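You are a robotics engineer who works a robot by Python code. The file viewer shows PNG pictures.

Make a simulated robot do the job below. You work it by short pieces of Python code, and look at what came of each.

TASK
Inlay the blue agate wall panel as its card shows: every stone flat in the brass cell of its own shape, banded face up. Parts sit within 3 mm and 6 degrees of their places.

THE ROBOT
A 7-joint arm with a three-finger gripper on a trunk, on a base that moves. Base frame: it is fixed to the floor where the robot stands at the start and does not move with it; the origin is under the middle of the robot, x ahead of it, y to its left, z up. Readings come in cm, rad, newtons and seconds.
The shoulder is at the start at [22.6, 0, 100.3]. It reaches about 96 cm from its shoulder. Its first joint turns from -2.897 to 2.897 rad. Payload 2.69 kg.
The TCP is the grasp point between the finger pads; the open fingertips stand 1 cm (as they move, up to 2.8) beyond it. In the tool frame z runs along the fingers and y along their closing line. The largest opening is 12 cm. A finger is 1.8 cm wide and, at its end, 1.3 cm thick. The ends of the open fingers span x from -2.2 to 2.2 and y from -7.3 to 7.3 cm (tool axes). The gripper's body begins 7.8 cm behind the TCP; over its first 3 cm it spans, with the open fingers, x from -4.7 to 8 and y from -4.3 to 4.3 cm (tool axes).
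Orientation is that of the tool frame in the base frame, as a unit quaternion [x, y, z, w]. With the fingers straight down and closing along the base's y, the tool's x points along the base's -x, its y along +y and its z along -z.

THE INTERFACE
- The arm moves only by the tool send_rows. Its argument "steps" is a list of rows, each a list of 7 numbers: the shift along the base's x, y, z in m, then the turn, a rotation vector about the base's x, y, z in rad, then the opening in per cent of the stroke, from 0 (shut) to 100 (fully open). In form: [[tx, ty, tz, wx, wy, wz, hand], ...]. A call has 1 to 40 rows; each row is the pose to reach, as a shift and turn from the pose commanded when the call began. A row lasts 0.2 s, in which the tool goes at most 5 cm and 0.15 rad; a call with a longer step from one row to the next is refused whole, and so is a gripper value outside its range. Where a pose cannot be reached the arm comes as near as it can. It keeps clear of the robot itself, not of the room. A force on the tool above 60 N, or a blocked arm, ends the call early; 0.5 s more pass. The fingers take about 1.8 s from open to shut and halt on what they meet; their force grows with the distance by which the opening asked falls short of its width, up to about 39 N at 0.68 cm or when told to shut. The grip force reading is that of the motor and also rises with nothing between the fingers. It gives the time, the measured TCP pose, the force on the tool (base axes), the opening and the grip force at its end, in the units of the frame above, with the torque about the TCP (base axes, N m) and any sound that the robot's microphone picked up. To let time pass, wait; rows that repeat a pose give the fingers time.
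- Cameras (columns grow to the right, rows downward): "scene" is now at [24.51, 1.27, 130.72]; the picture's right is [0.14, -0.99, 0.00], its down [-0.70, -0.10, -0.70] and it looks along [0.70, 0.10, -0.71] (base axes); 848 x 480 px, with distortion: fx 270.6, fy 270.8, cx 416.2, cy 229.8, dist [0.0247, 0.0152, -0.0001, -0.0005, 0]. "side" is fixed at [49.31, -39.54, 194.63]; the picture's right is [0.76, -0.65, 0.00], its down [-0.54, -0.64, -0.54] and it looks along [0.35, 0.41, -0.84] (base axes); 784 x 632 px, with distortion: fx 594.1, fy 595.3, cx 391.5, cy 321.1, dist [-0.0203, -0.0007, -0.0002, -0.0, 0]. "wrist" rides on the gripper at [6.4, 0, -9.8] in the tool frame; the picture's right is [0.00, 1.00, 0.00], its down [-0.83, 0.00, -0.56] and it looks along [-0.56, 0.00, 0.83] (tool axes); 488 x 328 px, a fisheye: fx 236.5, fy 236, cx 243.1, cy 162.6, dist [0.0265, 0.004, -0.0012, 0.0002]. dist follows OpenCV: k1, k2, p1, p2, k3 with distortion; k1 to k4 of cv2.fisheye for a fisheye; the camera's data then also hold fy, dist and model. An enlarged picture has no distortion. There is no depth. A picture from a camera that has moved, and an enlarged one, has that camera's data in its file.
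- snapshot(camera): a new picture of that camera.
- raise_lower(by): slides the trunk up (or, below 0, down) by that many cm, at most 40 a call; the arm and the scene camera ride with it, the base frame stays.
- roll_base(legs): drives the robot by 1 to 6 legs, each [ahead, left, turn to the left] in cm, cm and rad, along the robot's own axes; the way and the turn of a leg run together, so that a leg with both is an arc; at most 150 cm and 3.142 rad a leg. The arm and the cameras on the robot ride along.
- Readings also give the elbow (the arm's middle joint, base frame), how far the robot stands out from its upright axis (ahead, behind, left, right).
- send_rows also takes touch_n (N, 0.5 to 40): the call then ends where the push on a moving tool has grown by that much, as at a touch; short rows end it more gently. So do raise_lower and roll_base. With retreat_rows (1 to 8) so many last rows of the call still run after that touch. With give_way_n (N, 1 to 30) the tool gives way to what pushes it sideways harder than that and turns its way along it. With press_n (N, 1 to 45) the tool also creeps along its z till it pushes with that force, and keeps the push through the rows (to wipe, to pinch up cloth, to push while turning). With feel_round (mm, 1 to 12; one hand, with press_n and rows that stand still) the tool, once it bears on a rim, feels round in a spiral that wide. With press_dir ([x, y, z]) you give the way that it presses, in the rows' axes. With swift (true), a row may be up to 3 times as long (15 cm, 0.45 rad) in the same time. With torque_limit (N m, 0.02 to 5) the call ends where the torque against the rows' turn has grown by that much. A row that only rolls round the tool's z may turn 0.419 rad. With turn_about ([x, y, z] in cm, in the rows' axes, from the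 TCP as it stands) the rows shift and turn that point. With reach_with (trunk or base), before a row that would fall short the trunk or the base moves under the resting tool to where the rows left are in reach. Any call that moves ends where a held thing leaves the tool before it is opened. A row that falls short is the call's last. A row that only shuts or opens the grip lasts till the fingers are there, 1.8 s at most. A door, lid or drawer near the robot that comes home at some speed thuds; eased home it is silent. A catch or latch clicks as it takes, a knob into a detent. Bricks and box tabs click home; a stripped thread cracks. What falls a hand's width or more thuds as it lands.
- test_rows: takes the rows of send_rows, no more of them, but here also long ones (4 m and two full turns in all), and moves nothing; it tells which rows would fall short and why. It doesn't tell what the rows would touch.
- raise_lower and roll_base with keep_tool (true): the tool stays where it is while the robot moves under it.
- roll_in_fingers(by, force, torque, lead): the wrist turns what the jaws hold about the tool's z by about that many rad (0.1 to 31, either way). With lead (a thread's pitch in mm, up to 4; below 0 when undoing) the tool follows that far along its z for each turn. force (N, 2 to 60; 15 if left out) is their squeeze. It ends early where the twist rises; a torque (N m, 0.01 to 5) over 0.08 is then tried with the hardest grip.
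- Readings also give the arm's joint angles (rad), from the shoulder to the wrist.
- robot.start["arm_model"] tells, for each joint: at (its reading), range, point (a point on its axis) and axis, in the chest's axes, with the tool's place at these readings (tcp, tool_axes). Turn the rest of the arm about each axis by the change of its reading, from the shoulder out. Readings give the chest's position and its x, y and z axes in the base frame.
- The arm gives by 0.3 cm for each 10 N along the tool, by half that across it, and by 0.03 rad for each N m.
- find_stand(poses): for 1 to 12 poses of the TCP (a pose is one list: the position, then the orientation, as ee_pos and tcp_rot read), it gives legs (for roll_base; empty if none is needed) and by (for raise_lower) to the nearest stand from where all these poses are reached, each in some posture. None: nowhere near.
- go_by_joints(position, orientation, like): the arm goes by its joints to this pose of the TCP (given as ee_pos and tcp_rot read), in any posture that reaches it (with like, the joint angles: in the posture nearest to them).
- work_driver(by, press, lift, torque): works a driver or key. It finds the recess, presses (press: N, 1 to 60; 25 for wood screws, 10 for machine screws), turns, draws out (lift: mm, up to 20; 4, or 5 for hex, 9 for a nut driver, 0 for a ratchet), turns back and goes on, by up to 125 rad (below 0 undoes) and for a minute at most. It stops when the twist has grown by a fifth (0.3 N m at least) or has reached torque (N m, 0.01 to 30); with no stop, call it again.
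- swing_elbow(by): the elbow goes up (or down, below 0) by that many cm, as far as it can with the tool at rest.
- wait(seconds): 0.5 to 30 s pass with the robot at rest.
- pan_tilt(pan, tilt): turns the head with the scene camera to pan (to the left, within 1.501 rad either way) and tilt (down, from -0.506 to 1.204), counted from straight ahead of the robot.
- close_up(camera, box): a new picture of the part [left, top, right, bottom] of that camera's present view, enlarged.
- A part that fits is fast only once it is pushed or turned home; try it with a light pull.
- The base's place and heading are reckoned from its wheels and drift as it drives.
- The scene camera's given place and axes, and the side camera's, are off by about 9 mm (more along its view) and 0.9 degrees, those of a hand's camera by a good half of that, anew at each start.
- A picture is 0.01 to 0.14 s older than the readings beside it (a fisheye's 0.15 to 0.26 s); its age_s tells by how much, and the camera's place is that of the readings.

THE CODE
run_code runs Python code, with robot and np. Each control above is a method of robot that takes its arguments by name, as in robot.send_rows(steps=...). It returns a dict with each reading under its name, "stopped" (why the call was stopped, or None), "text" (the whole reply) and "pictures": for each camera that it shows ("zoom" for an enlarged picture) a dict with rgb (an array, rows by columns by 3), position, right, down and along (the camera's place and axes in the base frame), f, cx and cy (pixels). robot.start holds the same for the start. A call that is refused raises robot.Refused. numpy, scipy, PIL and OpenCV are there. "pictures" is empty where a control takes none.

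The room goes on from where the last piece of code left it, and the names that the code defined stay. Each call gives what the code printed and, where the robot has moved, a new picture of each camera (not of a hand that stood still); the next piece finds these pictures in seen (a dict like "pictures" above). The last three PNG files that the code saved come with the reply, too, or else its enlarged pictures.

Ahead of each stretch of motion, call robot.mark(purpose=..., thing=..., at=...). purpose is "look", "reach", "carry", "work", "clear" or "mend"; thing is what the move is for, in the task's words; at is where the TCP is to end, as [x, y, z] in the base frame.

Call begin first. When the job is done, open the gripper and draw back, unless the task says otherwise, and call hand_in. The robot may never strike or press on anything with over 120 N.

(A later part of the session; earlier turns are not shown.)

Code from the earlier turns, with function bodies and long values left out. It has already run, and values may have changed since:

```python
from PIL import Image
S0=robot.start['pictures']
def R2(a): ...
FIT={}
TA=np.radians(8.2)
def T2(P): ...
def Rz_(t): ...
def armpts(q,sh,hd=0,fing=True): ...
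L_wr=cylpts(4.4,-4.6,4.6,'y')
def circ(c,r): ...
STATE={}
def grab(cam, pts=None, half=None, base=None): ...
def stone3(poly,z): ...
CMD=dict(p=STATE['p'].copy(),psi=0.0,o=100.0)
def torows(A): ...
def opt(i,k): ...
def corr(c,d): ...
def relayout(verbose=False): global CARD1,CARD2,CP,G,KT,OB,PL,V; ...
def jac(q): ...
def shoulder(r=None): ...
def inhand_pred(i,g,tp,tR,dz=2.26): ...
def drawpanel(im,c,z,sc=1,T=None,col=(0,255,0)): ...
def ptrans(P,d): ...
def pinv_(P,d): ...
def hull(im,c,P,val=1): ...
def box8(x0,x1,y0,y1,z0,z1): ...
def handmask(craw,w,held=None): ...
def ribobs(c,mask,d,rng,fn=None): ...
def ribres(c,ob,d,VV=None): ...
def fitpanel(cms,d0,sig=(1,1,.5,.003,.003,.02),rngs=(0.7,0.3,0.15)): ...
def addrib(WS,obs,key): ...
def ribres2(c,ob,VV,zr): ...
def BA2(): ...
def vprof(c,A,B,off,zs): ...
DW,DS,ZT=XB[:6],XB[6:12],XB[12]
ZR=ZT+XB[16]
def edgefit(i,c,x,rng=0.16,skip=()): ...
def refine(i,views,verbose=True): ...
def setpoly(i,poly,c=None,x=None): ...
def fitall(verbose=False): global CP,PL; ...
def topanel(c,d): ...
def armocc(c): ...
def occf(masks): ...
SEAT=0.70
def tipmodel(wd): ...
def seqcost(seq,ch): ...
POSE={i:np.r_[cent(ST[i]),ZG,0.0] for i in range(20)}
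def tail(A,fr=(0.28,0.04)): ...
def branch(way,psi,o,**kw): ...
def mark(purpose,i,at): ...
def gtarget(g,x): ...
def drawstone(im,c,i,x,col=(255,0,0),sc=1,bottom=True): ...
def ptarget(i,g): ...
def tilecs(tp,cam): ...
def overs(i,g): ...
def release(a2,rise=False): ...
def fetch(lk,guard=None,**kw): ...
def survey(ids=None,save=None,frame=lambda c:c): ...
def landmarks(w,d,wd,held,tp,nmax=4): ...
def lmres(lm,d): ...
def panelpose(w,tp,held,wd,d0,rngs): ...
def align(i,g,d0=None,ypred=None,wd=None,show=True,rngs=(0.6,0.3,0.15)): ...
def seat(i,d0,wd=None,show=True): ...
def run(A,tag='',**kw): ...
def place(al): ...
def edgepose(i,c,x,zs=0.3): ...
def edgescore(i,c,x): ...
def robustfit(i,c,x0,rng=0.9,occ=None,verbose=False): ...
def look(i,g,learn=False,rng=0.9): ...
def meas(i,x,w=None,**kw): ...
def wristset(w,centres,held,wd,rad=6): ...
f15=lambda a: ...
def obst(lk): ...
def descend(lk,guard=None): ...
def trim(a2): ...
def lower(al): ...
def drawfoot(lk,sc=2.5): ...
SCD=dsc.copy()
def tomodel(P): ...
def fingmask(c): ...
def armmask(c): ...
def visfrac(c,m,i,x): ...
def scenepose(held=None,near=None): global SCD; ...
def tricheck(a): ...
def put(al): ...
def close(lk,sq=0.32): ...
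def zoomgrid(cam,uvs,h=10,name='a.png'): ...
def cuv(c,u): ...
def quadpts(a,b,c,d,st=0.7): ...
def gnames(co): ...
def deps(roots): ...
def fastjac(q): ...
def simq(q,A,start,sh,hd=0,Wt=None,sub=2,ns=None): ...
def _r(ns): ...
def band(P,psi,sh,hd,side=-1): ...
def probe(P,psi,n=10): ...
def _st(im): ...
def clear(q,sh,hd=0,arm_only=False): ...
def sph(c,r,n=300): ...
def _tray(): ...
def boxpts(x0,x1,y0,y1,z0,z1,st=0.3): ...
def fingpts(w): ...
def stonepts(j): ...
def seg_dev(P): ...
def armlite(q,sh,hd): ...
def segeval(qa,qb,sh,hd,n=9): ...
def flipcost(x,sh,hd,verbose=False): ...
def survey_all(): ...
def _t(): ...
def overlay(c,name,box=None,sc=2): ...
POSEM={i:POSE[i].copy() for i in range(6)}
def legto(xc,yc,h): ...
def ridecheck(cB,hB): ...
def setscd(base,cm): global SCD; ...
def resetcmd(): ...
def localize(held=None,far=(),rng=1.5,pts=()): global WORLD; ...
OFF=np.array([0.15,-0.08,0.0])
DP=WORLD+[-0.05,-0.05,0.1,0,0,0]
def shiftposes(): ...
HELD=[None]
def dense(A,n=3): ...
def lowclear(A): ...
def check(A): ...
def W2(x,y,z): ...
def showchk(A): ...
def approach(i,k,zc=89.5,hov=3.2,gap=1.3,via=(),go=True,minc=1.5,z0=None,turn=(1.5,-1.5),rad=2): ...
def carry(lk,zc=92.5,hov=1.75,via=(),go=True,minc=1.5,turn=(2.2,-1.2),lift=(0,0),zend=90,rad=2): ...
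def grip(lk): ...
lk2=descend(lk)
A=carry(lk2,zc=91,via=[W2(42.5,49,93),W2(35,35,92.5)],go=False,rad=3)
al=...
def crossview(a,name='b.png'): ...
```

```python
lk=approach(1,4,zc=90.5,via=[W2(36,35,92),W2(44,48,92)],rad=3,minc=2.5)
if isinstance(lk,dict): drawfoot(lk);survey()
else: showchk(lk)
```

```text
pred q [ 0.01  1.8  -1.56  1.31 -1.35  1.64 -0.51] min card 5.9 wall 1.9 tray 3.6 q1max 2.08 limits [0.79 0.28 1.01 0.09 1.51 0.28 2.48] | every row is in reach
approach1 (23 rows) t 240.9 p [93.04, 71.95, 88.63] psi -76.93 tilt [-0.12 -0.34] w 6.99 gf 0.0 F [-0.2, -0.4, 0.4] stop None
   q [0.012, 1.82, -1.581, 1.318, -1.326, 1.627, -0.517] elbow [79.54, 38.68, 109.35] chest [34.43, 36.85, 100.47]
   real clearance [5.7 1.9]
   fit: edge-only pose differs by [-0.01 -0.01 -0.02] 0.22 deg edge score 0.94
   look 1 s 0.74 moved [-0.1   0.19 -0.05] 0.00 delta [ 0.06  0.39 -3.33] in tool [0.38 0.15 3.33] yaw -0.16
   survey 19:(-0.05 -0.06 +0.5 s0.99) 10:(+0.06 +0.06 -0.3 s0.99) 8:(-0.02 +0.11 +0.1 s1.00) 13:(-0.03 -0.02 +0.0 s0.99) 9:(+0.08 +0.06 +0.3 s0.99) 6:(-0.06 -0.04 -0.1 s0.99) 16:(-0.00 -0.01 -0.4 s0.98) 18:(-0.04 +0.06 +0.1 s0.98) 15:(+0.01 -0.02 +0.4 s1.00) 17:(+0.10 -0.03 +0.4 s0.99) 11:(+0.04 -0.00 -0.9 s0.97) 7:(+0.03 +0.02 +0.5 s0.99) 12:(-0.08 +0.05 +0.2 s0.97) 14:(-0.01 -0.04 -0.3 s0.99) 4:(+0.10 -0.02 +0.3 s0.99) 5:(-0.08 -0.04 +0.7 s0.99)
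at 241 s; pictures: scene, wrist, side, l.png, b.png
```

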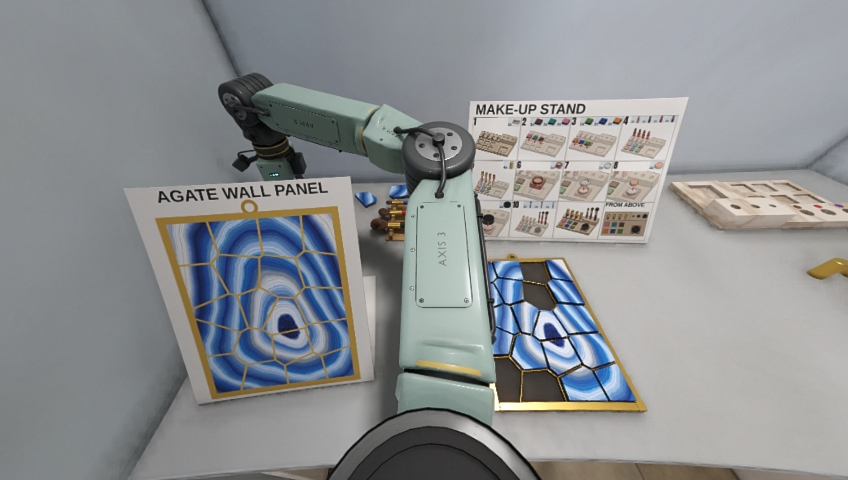

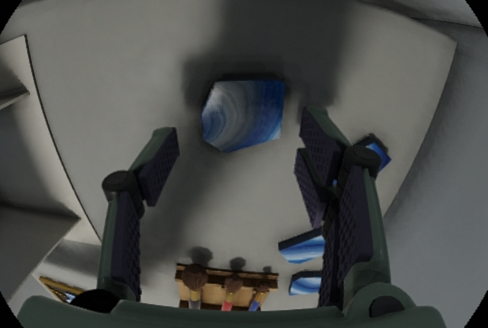

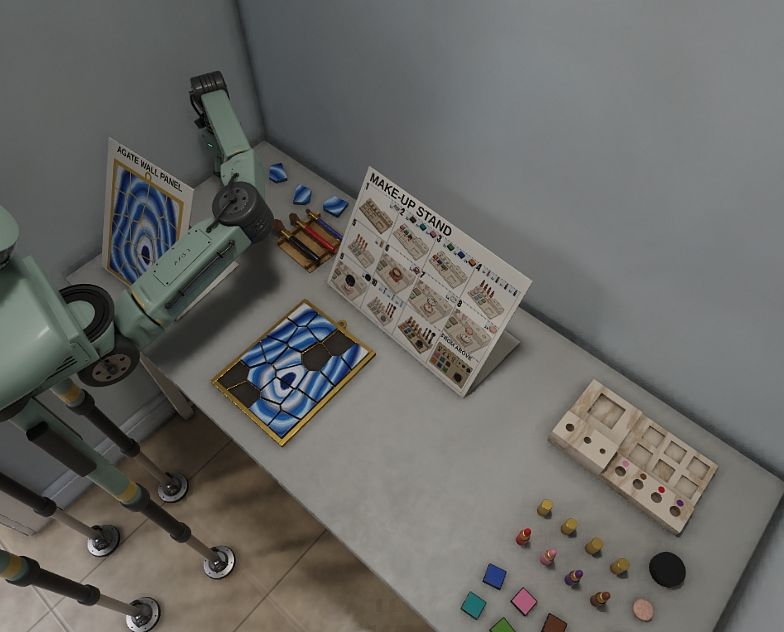

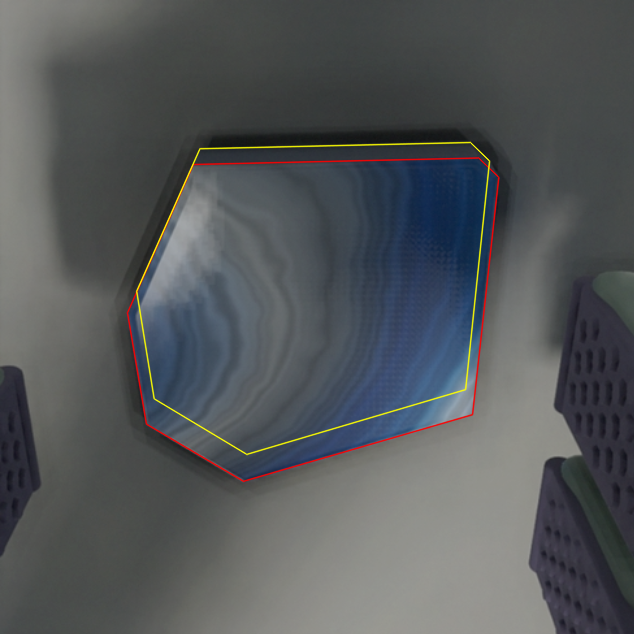

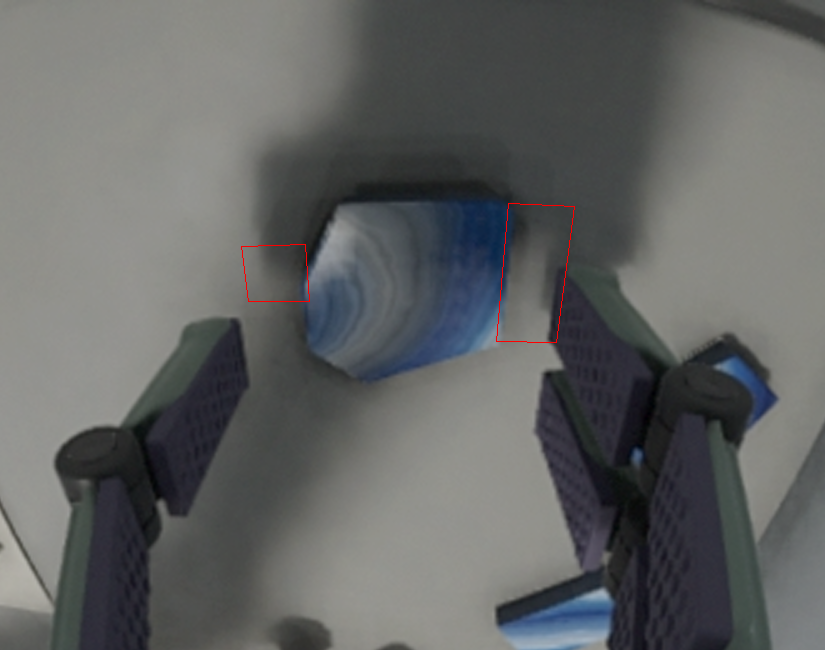

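```python
lk2=descend(lk);print(np.round(clear(np.array(STATE['r']['joint angles']),*shoulder()),1))
A=carry(lk2,zc=91,via=[W2(43,49,93),W2(35,35,92.5)],go=False,rad=3,lift=(0,-1));showchk(A)
```

```text
down1 (5 rows) t 242.0 p [93.1, 72.41, 85.18] psi -77.50 tilt [-0.13 -0.34] w 6.99 gf 0.1 F [0.3, -0.5, -0.5] stop None
   q [0.007, 1.778, -1.614, 1.328, -1.358, 1.583, -0.499] elbow [79.79, 38.84, 107.5] chest [34.43, 36.86, 100.47]
   fit: edge-only pose differs by [-0.   -0.01  0.  ] -0.02 deg edge score 0.92
   look 1 s 0.83 moved [-0.09  0.01 -0.07] 0.05 delta [-0.1   0.   -0.01] in tool [ 0.03 -0.1   0.01] yaw 0.43
[5.6 1.6]
   pred q [ 1.59  1.69 -1.32  2.18 -1.33  1.71 -0.9 ] min card 5.6 wall 1.6 tray 3.0 q1max 1.59 limits [1.27 0.28 0.95 0.39 1.5  0.27 2.11] | every row is in reach
NOT RUN 22
[[ 48.4  66.4  85.5 -77.2   5.6   1.6  14.3   1.8  -1.6  -0.5]
 [ 48.4  66.1  87.  -77.2   5.7   1.9  13.8   1.8  -1.6  -0.5]
 [ 48.   64.8  90.1 -77.3   6.2   3.2  12.5   1.8  -1.6  -0.5]
 [ 47.1  61.7  91.4 -78.    7.5   6.3   9.7   1.9  -1.5  -0.5]
 [ 46.   58.4  91.9 -79.1   8.6   9.6   6.8   1.9  -1.5  -0.5]
 [ 45.   55.1  92.3 -80.3   9.1  13.    4.3   1.9  -1.5  -0.5]
 [ 43.9  51.8  92.7 -81.5   9.5  16.3   3.2   1.9  -1.4  -0.5]
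 [ 42.6  48.6  92.9 -82.7   9.6  18.6   3.1   1.9  -1.4  -0.5]
 [ 41.   45.5  92.9 -83.9   8.6  20.2   3.2   1.9  -1.4  -0.5]
 [ 39.3  42.5  92.8 -85.1   7.8  21.9   4.    1.9  -1.4  -0.5]
 [ 37.5  39.4  92.7 -86.3   7.7  23.6   5.2   1.9  -1.3  -0.5]
 [ 35.8  36.4  92.5 -87.5   8.2  25.2   5.7   1.8  -1.3  -0.5]
 [ 34.2  33.3  92.3 -88.7   7.2  26.8   6.3   1.8  -1.3  -0.5]
 [ 32.7  30.2  91.9 -89.9   7.2  28.2   6.7   1.8  -1.3  -0.6]
 [ 31.2  27.   91.5 -91.1   7.9  29.7   8.2   1.8  -1.3  -0.6]
 [ 29.8  23.9  91.2 -92.3   8.7  31.2  10.7   1.8  -1.3  -0.7]
 [ 28.3  20.8  90.8 -93.5   9.6  32.8  13.7   1.7  -1.3  -0.7]
 [ 26.8  17.6  90.4 -94.4  10.5  34.4  16.9   1.7  -1.3  -0.8]
 [ 25.4  14.7  89.4 -94.6  11.2  36.   19.8   1.7  -1.3  -0.9]
 [ 25.3  14.5  88.2 -94.6  10.8  36.1  19.8   1.7  -1.3  -0.9]
 [ 25.3  14.5  87.8 -94.6  10.7  36.1  19.8   1.7  -1.3  -0.9]
 [ 25.3  14.5  87.8 -94.6  10.7  36.1  19.8   1.7  -1.3  -0.9]]
at 242 s; pictures: scene, wrist, side, l.png
```

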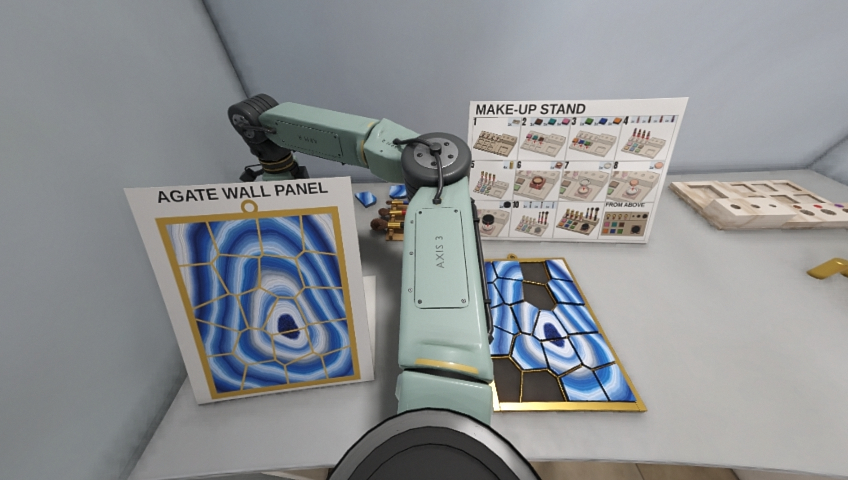

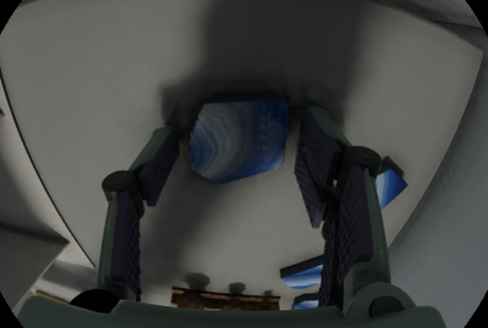

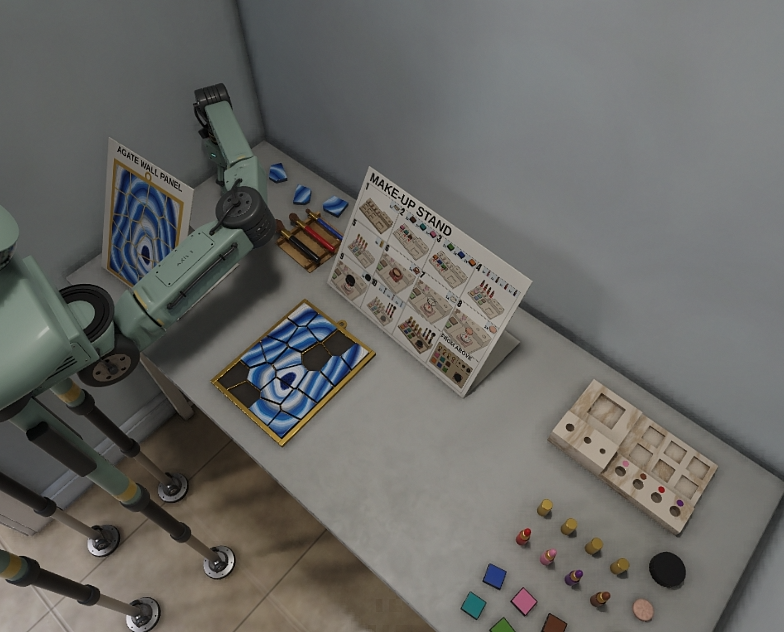

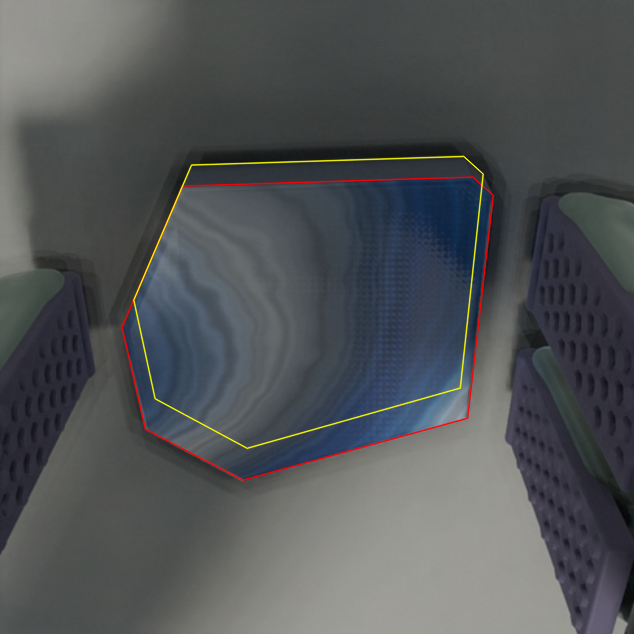

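```python
grip(lk2)
al=carry(lk2,zc=91,via=[W2(43,49,93),W2(35,35,92.5)],rad=3,lift=(0,-1))
if isinstance(al,dict): al=tricheck(al)
```

```text
close1 (w 5.74) (1 rows) t 243.2 p [93.11, 72.4, 85.2] psi -77.50 tilt [-0.13 -0.34] w 5.71 gf 14.6 F [-0.5, -0.5, -0.1] stop None
   q [0.005, 1.778, -1.614, 1.326, -1.358, 1.583, -0.501] elbow [79.79, 38.84, 107.5] chest [34.43, 36.85, 100.47]
   pred q [ 1.59  1.69 -1.32  2.18 -1.33  1.71 -0.9 ] min card 5.6 wall 1.6 tray 3.0 q1max 1.59 limits [1.27 0.28 0.95 0.39 1.5  0.27 2.11] | every row is in reach
carry1 (22 rows) t 247.8 p [77.58, 17.67, 87.72] psi -94.62 tilt [-0.33 -0.15] w 5.71 gf 15.0 F [0.2, -0.7, -1.0] stop None
   q [1.597, 1.712, -1.34, 2.18, -1.321, 1.682, -0.904] elbow [45.8, 0.81, 106.63] chest [34.37, 36.71, 100.69]
   fit: edge-only pose differs by [0.01 0.03 0.04] 1.12 deg edge score 0.69
   landmarks [14, 11, 12] rms 0.019 ribs 57
   stone s 0.81 in tool [ 0.02 -0.02  2.16] yaw 0.35 tilt [-0.43  0.47] depth 0.53 edges +0.01 +0.00 +0.16 -0.01 +0.03 +0.00 +0.00 -0.01 -0.04 +0.12 +0.10 +0.04 -0.01
   panel [-0.32  0.02 -0.19] [ 0.04 -0.14  0.05] n 81 rms 0.019 sd mm [0.06 0.05 0.24] => delta [ 0.14  0.29 -2.05] yaw -0.17
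      side 0.7 s 0.91 at this height: [0.18 0.36] -0.19
      scene 0.3 (rms 0.008 n5) s 0.65 at this height: [0.26 0.2 ] -0.05
      wrist s 0.81 at this height: [0.14 0.29] -0.18
   combined delta [ 0.16  0.33 -2.  ] yaw -0.18
at 248 s; pictures: scene, wrist, side, a.png
```

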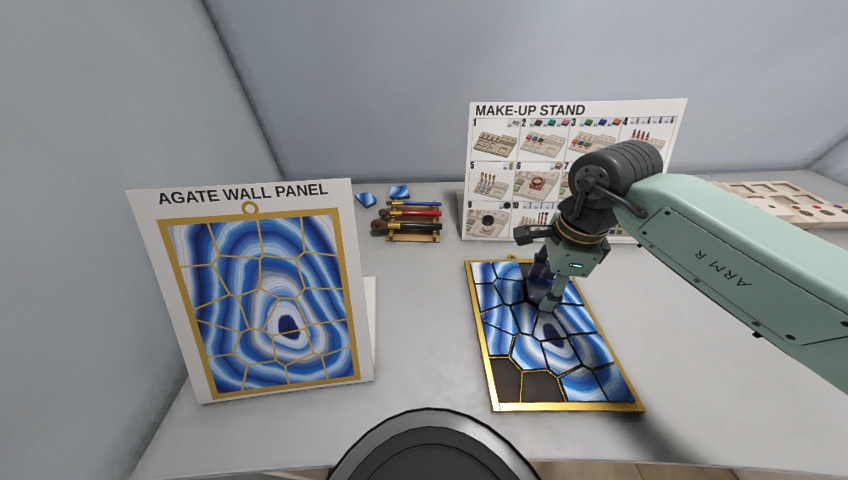

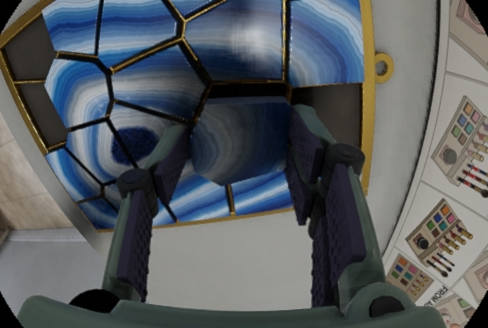

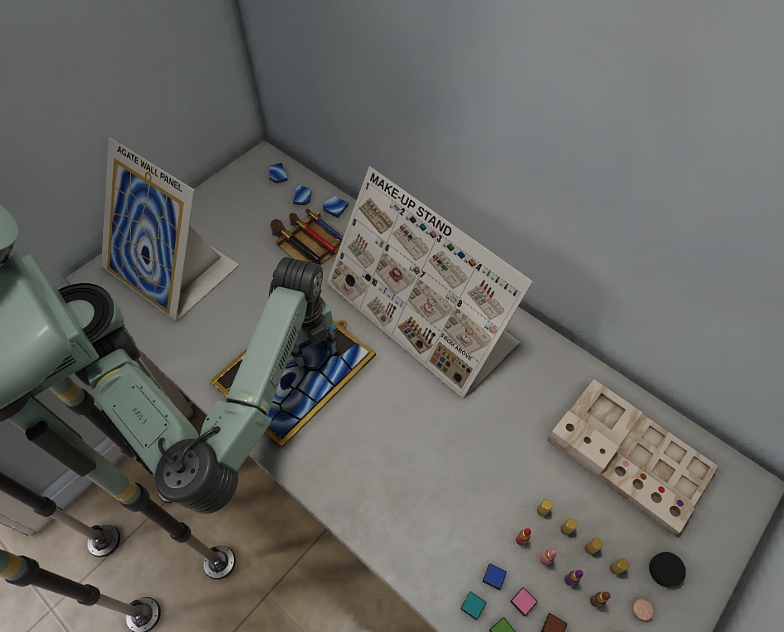

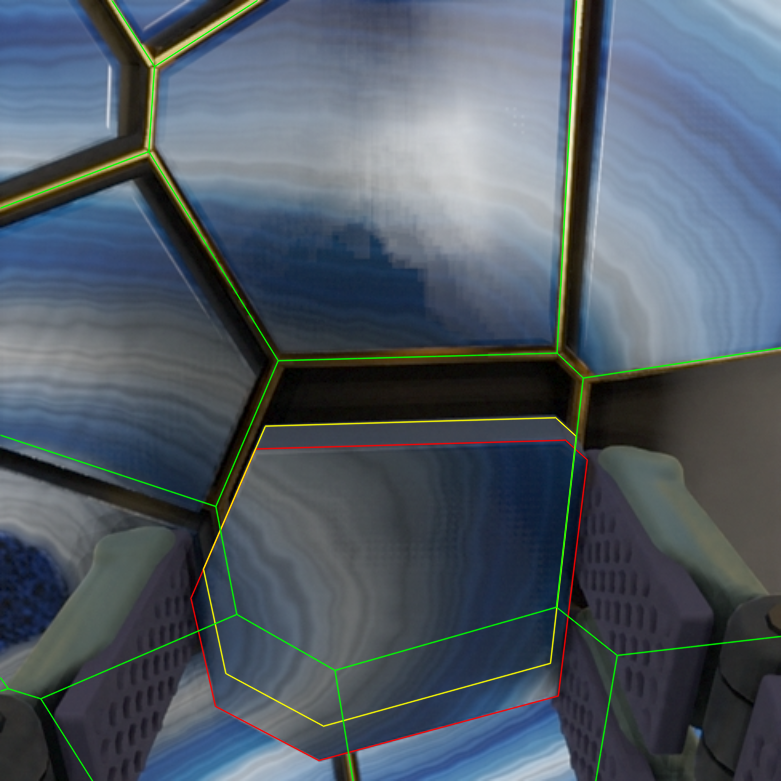

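```python
al['depth']=0.44;se=put(al)
```

```text
fingers over [16, 14, 4] stop 0.56 above the seat
lower1 (7 rows) t 249.7 p [77.81, 18.13, 86.51] psi -94.62 tilt [-0.33 -0.15] w 5.71 gf 15.0 F [-0.6, -0.3, 0.5] stop stopped in row 7: the force on the tool changed by as much as was asked; the commanded pose now lies on the row's line, as far along as the tool got
   q [1.588, 1.7, -1.368, 2.189, -1.346, 1.665, -0.892] elbow [46.47, 0.64, 106.33] chest [34.36, 36.71, 100.69]
   fit: edge-only pose differs by [0.06 0.2  0.28] 0.44 deg edge score 0.80
   landmarks [9, 11, 14, 12] rms 0.018 ribs 51
   stone s 0.82 in tool [ 0.01 -0.02  2.18] yaw 0.24 tilt [-0.39  0.65] depth 0.50 edges +0.02 +0.01 +0.02 +0.01 +0.02 +0.03 +0.03 +0.00 +0.02 +0.12 +0.14 +0.14 +0.14
   panel [-0.38  0.12 -0.02] [ 0.11 -0.32  0.05] n 83 rms 0.021 sd mm [0.07 0.05 0.22] => delta [-0.08 -0.07 -0.66] yaw -0.04
      side 0.7 s 0.92 at this height: [-0.08 -0.08] -0.16
      scene 0.3 (rms 0.008 n5) s 0.68 at this height: [-0.06 -0.1 ] -0.12
      wrist s 0.82 at this height: [-0.08 -0.07] -0.11
   combined delta [-0.08 -0.08 -0.67] yaw -0.11
release1 (5 rows) t 251.2 p [77.72, 17.98, 87.87] psi -94.62 tilt [-0.25 -0.07] w 6.57 gf 0.0 F [0.5, 0.1, 0.3] stop None
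   q [1.587, 1.717, -1.337, 2.178, -1.316, 1.681, -0.894] elbow [46.34, 0.92, 106.79] chest [34.36, 36.71, 100.69]
   fit: edge-only pose differs by [0.   0.02 0.05] 0.37 deg edge score 0.88
   landmarks [9, 14, 11, 12] rms 0.015 ribs 64
   seat 1: s 0.92 offset [ 0.05 -0.    0.05] yaw -1.14 tilt [-0.25  0.42] n 96 0.019 panel [-0.34 -0.03  0.08] 0.11
at 251 s; pictures: scene, wrist, side, a.png, b.png
```

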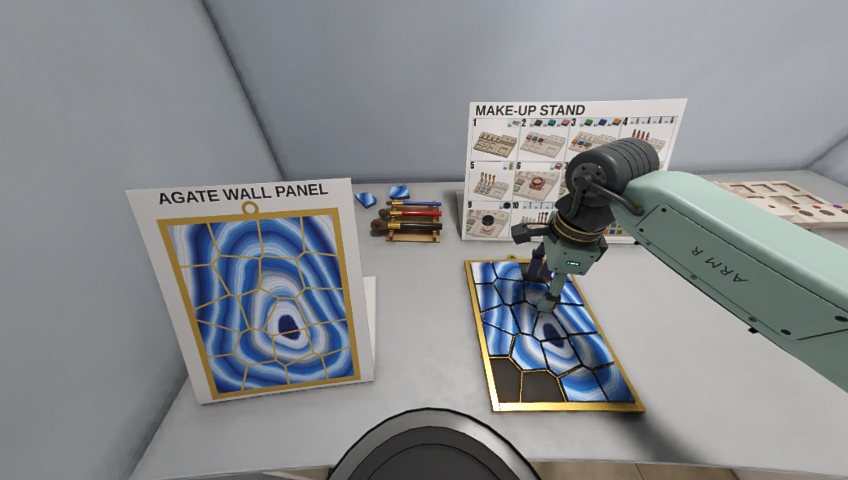

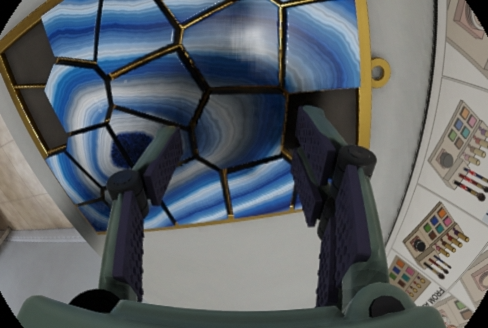

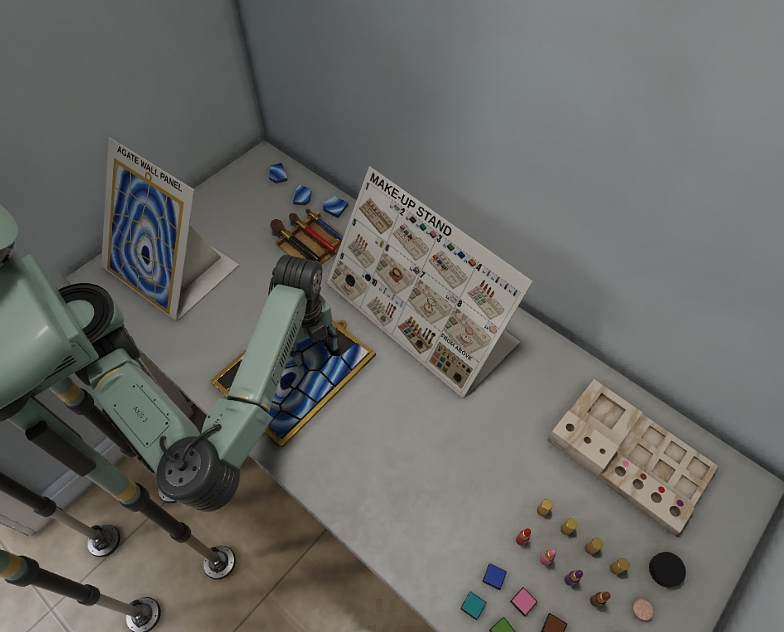

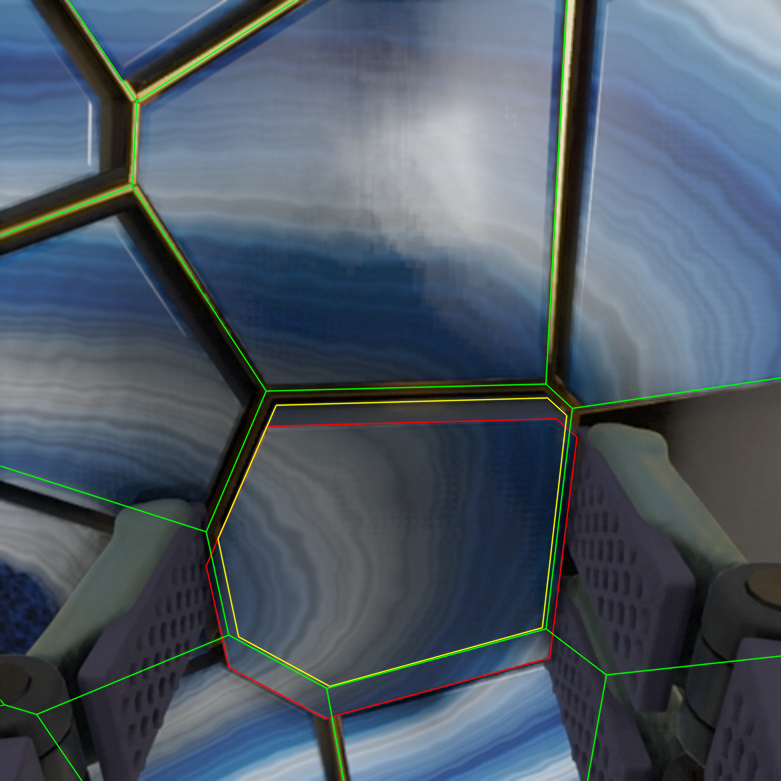

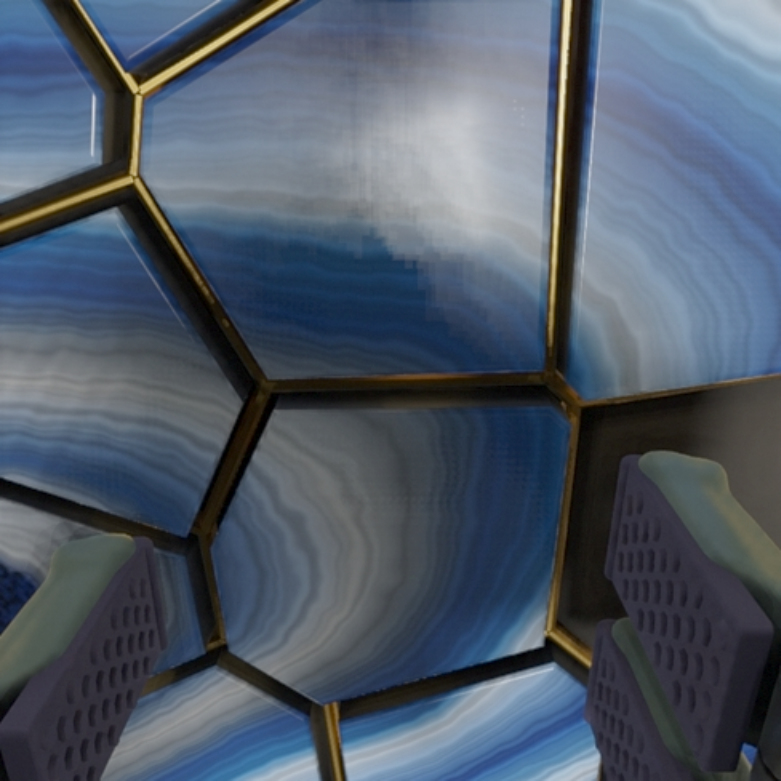

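```python
print(STATE['p']-CMD['p']);DP=DP+[0.05,0.2,0,0,0,0]
for j in(0,2,3): POSEM[j][:2]+=[-0.05,0.25];POSEM[j][2]=83.05
shiftposes()
A=approach(3,0,zc=90.5,via=[W2(35,34,92),W2(48,41,92)],rad=3,go=False);showchk(A)
def _t():
    sh,hd=shoulder();q=STATE['chk'][2][-1]
    for n,p in zip(['up','el','br','fa','wr','h','f'],armpts(q,sh-OFF,hd)): print(n,T2(tomodel(p))[:,0].max().round(1))
    print(np.unique(np.round(np.linalg.norm(L_wr[:,[0,2]],axis=1),1)))
_t()
```

```text
[ 0.06 -0.29 -0.14]
   pred q [ 0.27  1.74 -1.52  1.01 -1.46  1.71 -2.54] min card 6.6 wall 1.0 tray 3.6 q1max 1.57 limits [1.29 0.37 1.05 0.39 1.41 0.27 0.46] | every row is in reach
NOT RUN 18
[[ 25.8  15.5  89.3 -94.8  10.7  35.5  19.    1.7  -1.3  -0.9]
 [ 27.4  18.6  90.  -92.8   9.9  33.8  15.7   1.8  -1.3  -0.8]
 [ 28.9  21.7  90.4 -85.5   9.2  32.1  12.3   1.8  -1.3  -0.8]
 [ 30.4  24.6  90.8 -77.1   8.   30.6   9.4   1.8  -1.3  -0.9]
 [ 31.8  27.6  91.2 -68.8   7.   29.1   7.3   1.8  -1.3  -1. ]
 [ 33.3  30.5  91.6 -60.4   6.8  27.7   6.1   1.8  -1.3  -1.1]
 [ 35.1  33.3  91.9 -52.1   7.3  25.9   5.5   1.8  -1.3  -1.2]
 [ 37.7  35.3  92.  -43.7   7.2  23.3   4.4   1.8  -1.3  -1.3]
 [ 40.6  37.   92.  -35.4   8.1  20.5   4.2   1.8  -1.3  -1.4]
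 [ 43.5  38.6  92.  -27.    8.3  17.5   4.2   1.8  -1.4  -1.6]
 [ 46.5  40.1  92.  -18.7   8.5  14.5   3.7   1.8  -1.4  -1.8]
 [ 49.6  41.   91.7 -10.3   9.1  11.3   3.7   1.8  -1.4  -2. ]
 [ 52.9  41.5  91.4  -2.    9.8   8.1   3.8   1.8  -1.4  -2.2]
 [ 56.3  41.9  91.    5.3   9.2   4.7   3.8   1.8  -1.5  -2.4]
 [ 59.7  42.3  90.2   7.3   8.3   1.4   4.7   1.8  -1.5  -2.5]
 [ 60.   42.3  89.1   7.3   7.9   1.1   4.1   1.7  -1.5  -2.5]
 [ 60.1  42.4  88.7   7.3   7.7   1.    3.9   1.7  -1.5  -2.5]
 [ 60.2  42.4  88.6   7.3   7.7   1.    3.9   1.7  -1.5  -2.5]]
up 26.4
el 33.9
br 42.3
fa 59.5
wr 66.2
h 65.1
f 62.4
[0.  4.4]
at 251 s; pictures: scene, wrist, side
```

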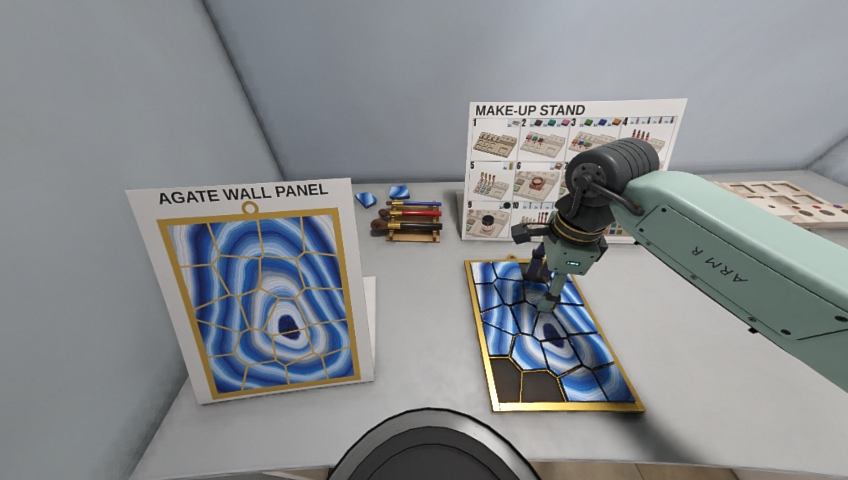

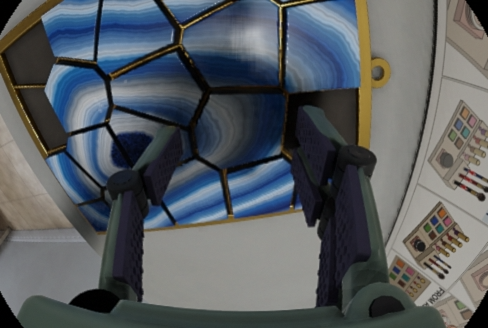

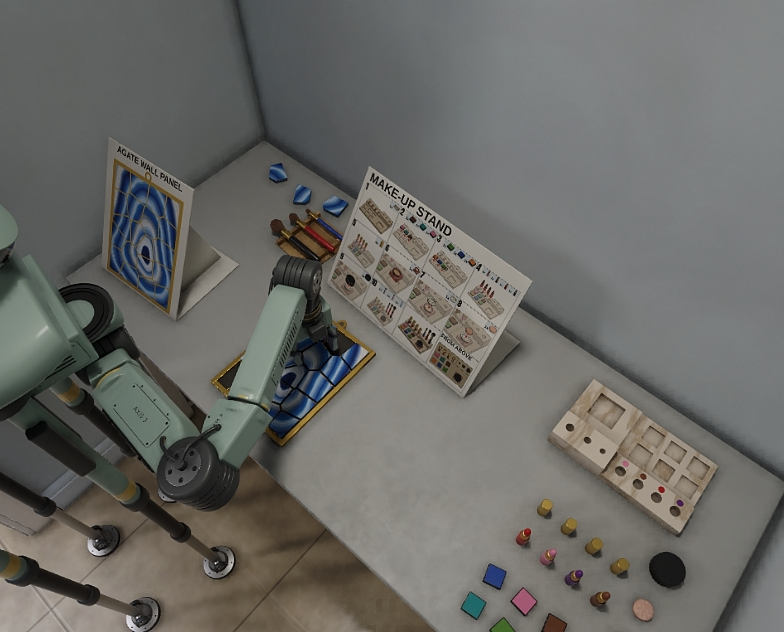

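```python
def approach(i,k,zc=89.5,hov=3.2,gap=1.3,via=(),go=True,minc=1.5,z0=None,turn=(1.5,-1.5),rad=2,short=(0,0,0)):
    HELD[0]=None;g=opt(i,k);tg0,psi=gtarget(g,POSE[i]);tg=tg0-OFF+short
    way=([[*CMD['p'][:2],max(z0 or 89.5,CMD['p'][2]+1.5)]] if CMD['p'][2]<91 else [])+[*via,[*tg[:2],max(zc,tg[2]+hov+1.2)],tg+[0,0,hov]]
    A=tail(branch(way,psi,(g['w']+gap)/12*100,turn=turn,opn=(1.5,-1.5),rad=rad,wmax=0.149,ramp=1.5))
    cl=check(A)
    if not go or cl[0]<minc: print('NOT RUN',len(A));return A
    mark('reach',i,tg0);r=run(A,'approach%d'%i);print('   real clearance',np.round(clear(np.array(r['joint angles']),*shoulder()),1));return look(i,g)
lk=approach(3,0,zc=91,via=[W2(35,34,92),W2(48,41,92)],rad=3,short=Rz_(TA)@[-0.8,0,0],minc=2.2)
if isinstance(lk,dict): drawfoot(lk);survey()
else: showchk(lk)
```

```text
pred q [ 0.3   1.74 -1.51  1.07 -1.45  1.7  -2.51] min card 6.6 wall 1.7 tray 3.4 q1max 1.57 limits [1.29 0.37 1.05 0.39 1.41 0.27 0.48] | every row is in reach
approach3 (18 rows) t 255.0 p [107.34, 50.11, 88.6] psi 7.34 tilt [ 0.24 -0.21] w 6.57 gf 0.1 F [0.1, 0.2, 0.1] stop None
   q [0.307, 1.721, -1.478, 1.087, -1.487, 1.721, -2.505] elbow [79.37, 28.22, 106.57] chest [34.36, 36.71, 100.69]
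   real clearance [7.7 2. ]
   fit: edge-only pose differs by [-0.02 -0.02  0.01] 0.09 deg edge score 0.86
   look 3 s 0.83 moved [-0.13 -0.17  0.06] -0.08 delta [ 0.78  0.09 -3.09] in tool [-0.78  0.01  3.09] yaw -0.23
   survey 19:(-0.05 -0.06 +0.5 s0.99) 10:(+0.06 +0.06 -0.3 s0.99) 8:(-0.02 +0.11 +0.1 s1.00) 13:(-0.03 -0.02 +0.0 s0.99) 9:(+0.08 +0.06 +0.3 s0.99) 6:(-0.06 -0.04 -0.1 s0.95) 16:(-0.00 -0.01 -0.4 s0.98) 18:(-0.04 +0.06 +0.1 s0.98) 15:(+0.01 -0.02 +0.4 s0.99) 17:(+0.10 -0.03 +0.4 s0.99) 11:(+0.04 -0.00 -0.9 s0.97) 7:(+0.03 +0.02 +0.5 s0.92) 12:(-0.08 +0.06 +0.2 s0.97) 14:(-0.01 -0.04 -0.3 s0.99) 4:(+0.10 -0.02 +0.3 s0.99) 5:(-0.08 -0.04 +0.7 s0.99) 1:(+0.06 -0.00 -1.2 s0.98)
at 255 s; pictures: scene, wrist, side, l.png, b.png
```

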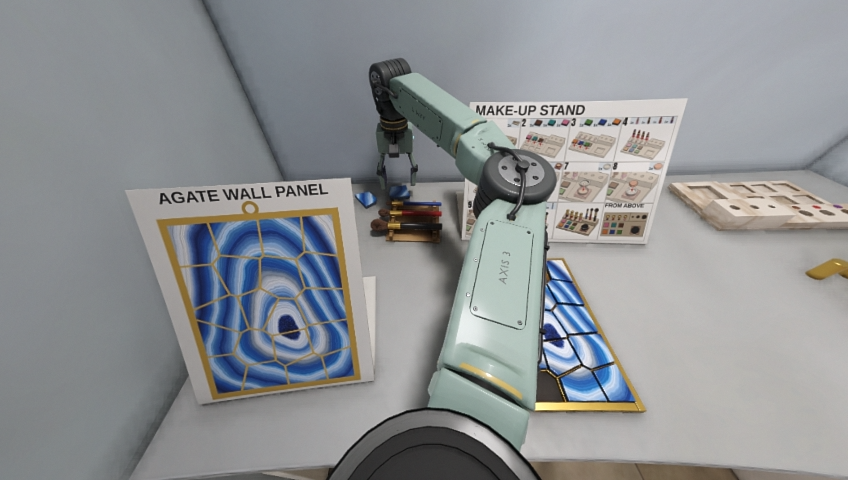

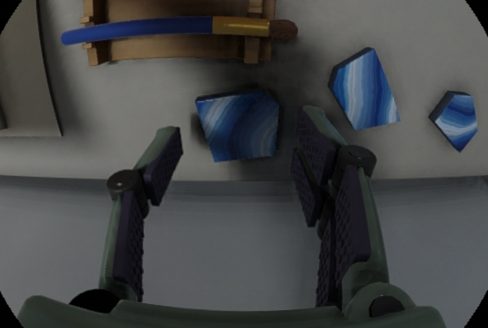

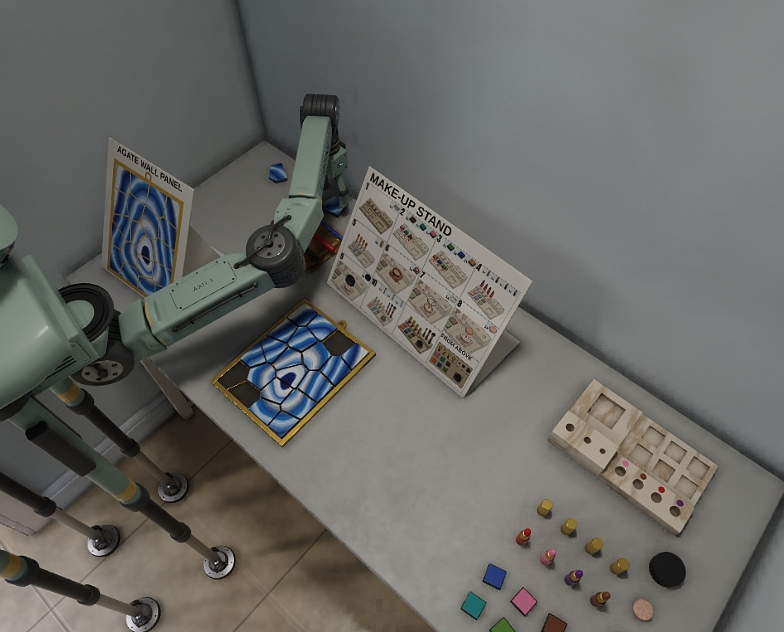

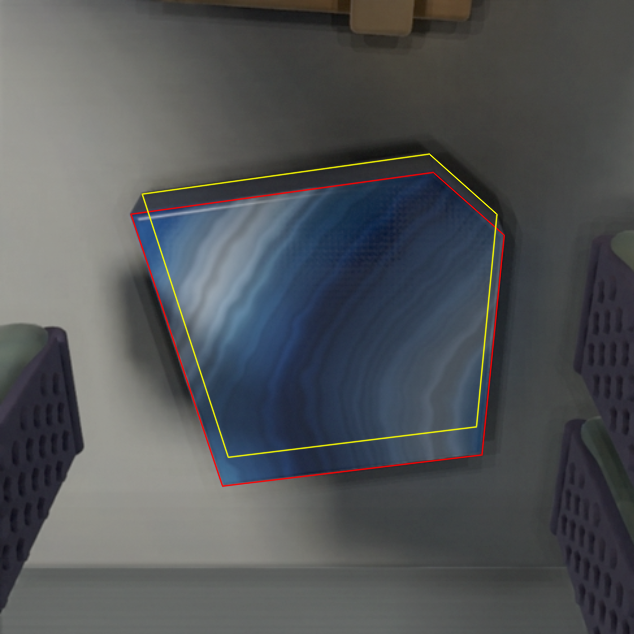

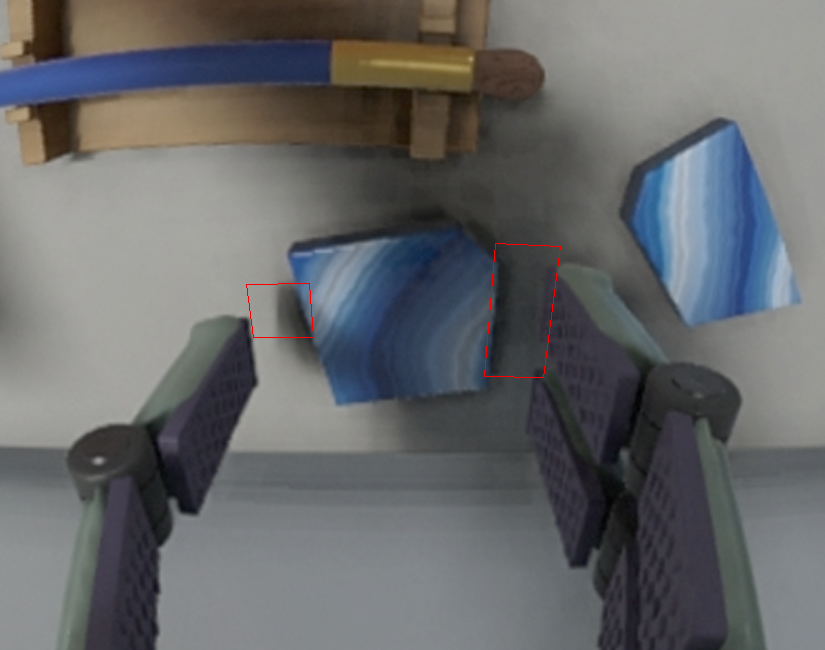

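```python
lk2=descend(lk,guard=6);print(np.round(clear(np.array(STATE['r']['joint angles']),*shoulder()),1))
A=carry(lk2,zc=92,via=[W2(48,41,92.7),W2(34,33,92.3)],go=False,rad=3,lift=R2(TA)@[-0.8,0],turn=(7,-1.2));showchk(A)
```

```text
down3 (5 rows) t 256.8 p [108.2, 50.11, 85.48] psi 7.34 tilt [ 0.25 -0.33] w 6.57 gf 0.1 F [0.3, -0.7, -0.3] stop None
   q [0.295, 1.681, -1.506, 1.065, -1.513, 1.681, -2.52] elbow [79.37, 28.53, 104.8] chest [34.36, 36.71, 100.69]
   fit: edge-only pose differs by [-0.02 -0.    0.01] 0.26 deg edge score 0.75
   look 3 s 0.87 moved [0.12 0.1  0.02] -0.01 delta [-0.06  0.09 -0.13] in tool [0.05 0.1  0.13] yaw -0.19
[6.5 1.2]
   pred q [ 1.46  1.85 -1.46  2.   -1.27  1.55  2.18] min card 5.4 wall 1.0 tray 1.4 q1max 1.46 limits [1.41 0.27 1.06 0.47 1.35 0.25 0.48] | every row is in reach
NOT RUN 41
[[  60.1   42.3   85.7    7.     6.6    1.     1.6    1.7   -1.5   -2.5]
 [  59.9   42.3   87.3    7.     7.2    1.2    1.4    1.7   -1.5   -2.5]
 [  59.    42.3   90.6    7.     8.4    2.1    3.3    1.7   -1.5   -2.5]
 [  55.9   41.9   92.1    6.2    9.7    5.1    3.5    1.8   -1.4   -2.4]
 [  53.4   41.6   92.4   -1.7    9.9    7.6    3.8    1.8   -1.5   -2.2]
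 [  52.    41.5   92.5  -10.     9.7    9.     3.7    1.8   -1.5   -2. ]
 [  50.8   41.3   92.5  -18.4    9.6   10.1    3.6    1.8   -1.4   -1.9]
 [  49.7   41.1   92.6  -26.7    9.5   11.3    3.7    1.8   -1.4   -1.7]
 [  48.6   40.8   92.6  -35.1    9.6   12.4    3.8    1.8   -1.4   -1.5]
 [  47.5   40.4   92.6  -43.4    9.2   13.4    3.8    1.9   -1.4   -1.4]
 [  46.5   39.9   92.6  -51.8    9.2   14.5    3.8    1.9   -1.4   -1.2]
 [  45.4   39.4   92.6  -60.1    9.3   15.5    3.8    1.9   -1.4   -1.1]
 [  44.4   38.9   92.6  -68.5    9.    16.5    3.8    1.9   -1.4   -0.9]
 [  43.4   38.4   92.6  -76.8    8.9   17.6    3.7    1.9   -1.4   -0.8]
 [  42.4   37.8   92.5  -85.2    8.7   18.6    3.7    1.9   -1.4   -0.6]
 [  41.4   37.2   92.5  -93.5    7.5   19.6    3.7    1.9   -1.4   -0.5]
 [  40.4   36.7   92.5 -101.9    6.5   20.6    3.7    1.9   -1.4   -0.3]
 [  39.4   36.1   92.5 -110.2    5.9   21.6    3.9    1.9   -1.4   -0.2]
 [  38.4   35.5   92.4 -118.6    6.    22.4    4.2    1.9   -1.4   -0. ]
 [  37.4   35.    92.4 -126.9    6.5   22.6    4.7    1.9   -1.4    0.1]
 [  36.4   34.4   92.4 -135.3    6.6   22.9    5.2    1.9   -1.4    0.3]
 [  35.6   33.6   92.3 -143.6    6.4   23.3    5.5    1.9   -1.3    0.4]
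 [  34.9   32.7   92.2 -152.     6.6   23.7    5.7    1.9   -1.3    0.5]
 [  34.4   31.7   92.1 -160.3    7.1   24.1    6.2    1.9   -1.3    0.7]
 [  33.9   30.6   92.  -168.7    7.9   24.6    6.6    1.9   -1.3    0.8]
 [  33.6   29.5   91.9 -177.     8.2   24.9    6.8    1.9   -1.3    0.9]
 [  33.4   28.4   91.8 -185.4    8.2   25.1    6.7    1.9   -1.3    1. ]
 [  33.2   27.3   91.6 -193.7    8.3   25.4    7.     1.9   -1.3    1.1]
 [  33.    26.2   91.5 -202.1    8.4   26.     7.6    1.9   -1.3    1.3]
 [  32.9   25.    91.4 -210.4    7.6   26.6    7.9    1.9   -1.4    1.4]
 [  32.7   23.9   91.2 -218.8    7.2   27.5    8.6    1.9   -1.4    1.5]
 [  32.5   22.8   91.1 -227.1    6.9   28.5    9.3    1.9   -1.4    1.6]
 [  32.4   21.7   91.  -235.5    6.6   28.7   10.3    1.9   -1.4    1.7]
 [  32.2   20.5   90.8 -243.8    6.5   28.9   11.5    1.9   -1.4    1.8]
 [  32.    19.4   90.7 -252.2    6.4   29.1   12.9    1.9   -1.4    1.9]
 [  31.9   18.2   90.6 -260.6    6.4   29.4   13.8    1.9   -1.4    2.1]
 [  31.6   16.6   90.4 -268.9    6.5   29.7   15.2    1.9   -1.4    2.2]
 [  31.2   13.7   89.5 -274.6    6.2   30.3   18.     1.9   -1.4    2.2]
 [  31.2   13.5   88.3 -274.6    5.6   30.3   18.1    1.9   -1.5    2.2]
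 [  31.2   13.5   87.9 -274.6    5.4   30.3   18.1    1.9   -1.5    2.2]
 [  31.2   13.4   87.8 -274.6    5.4   30.3   18.1    1.9   -1.5    2.2]]
at 257 s; pictures: scene, wrist, side, l.png
```

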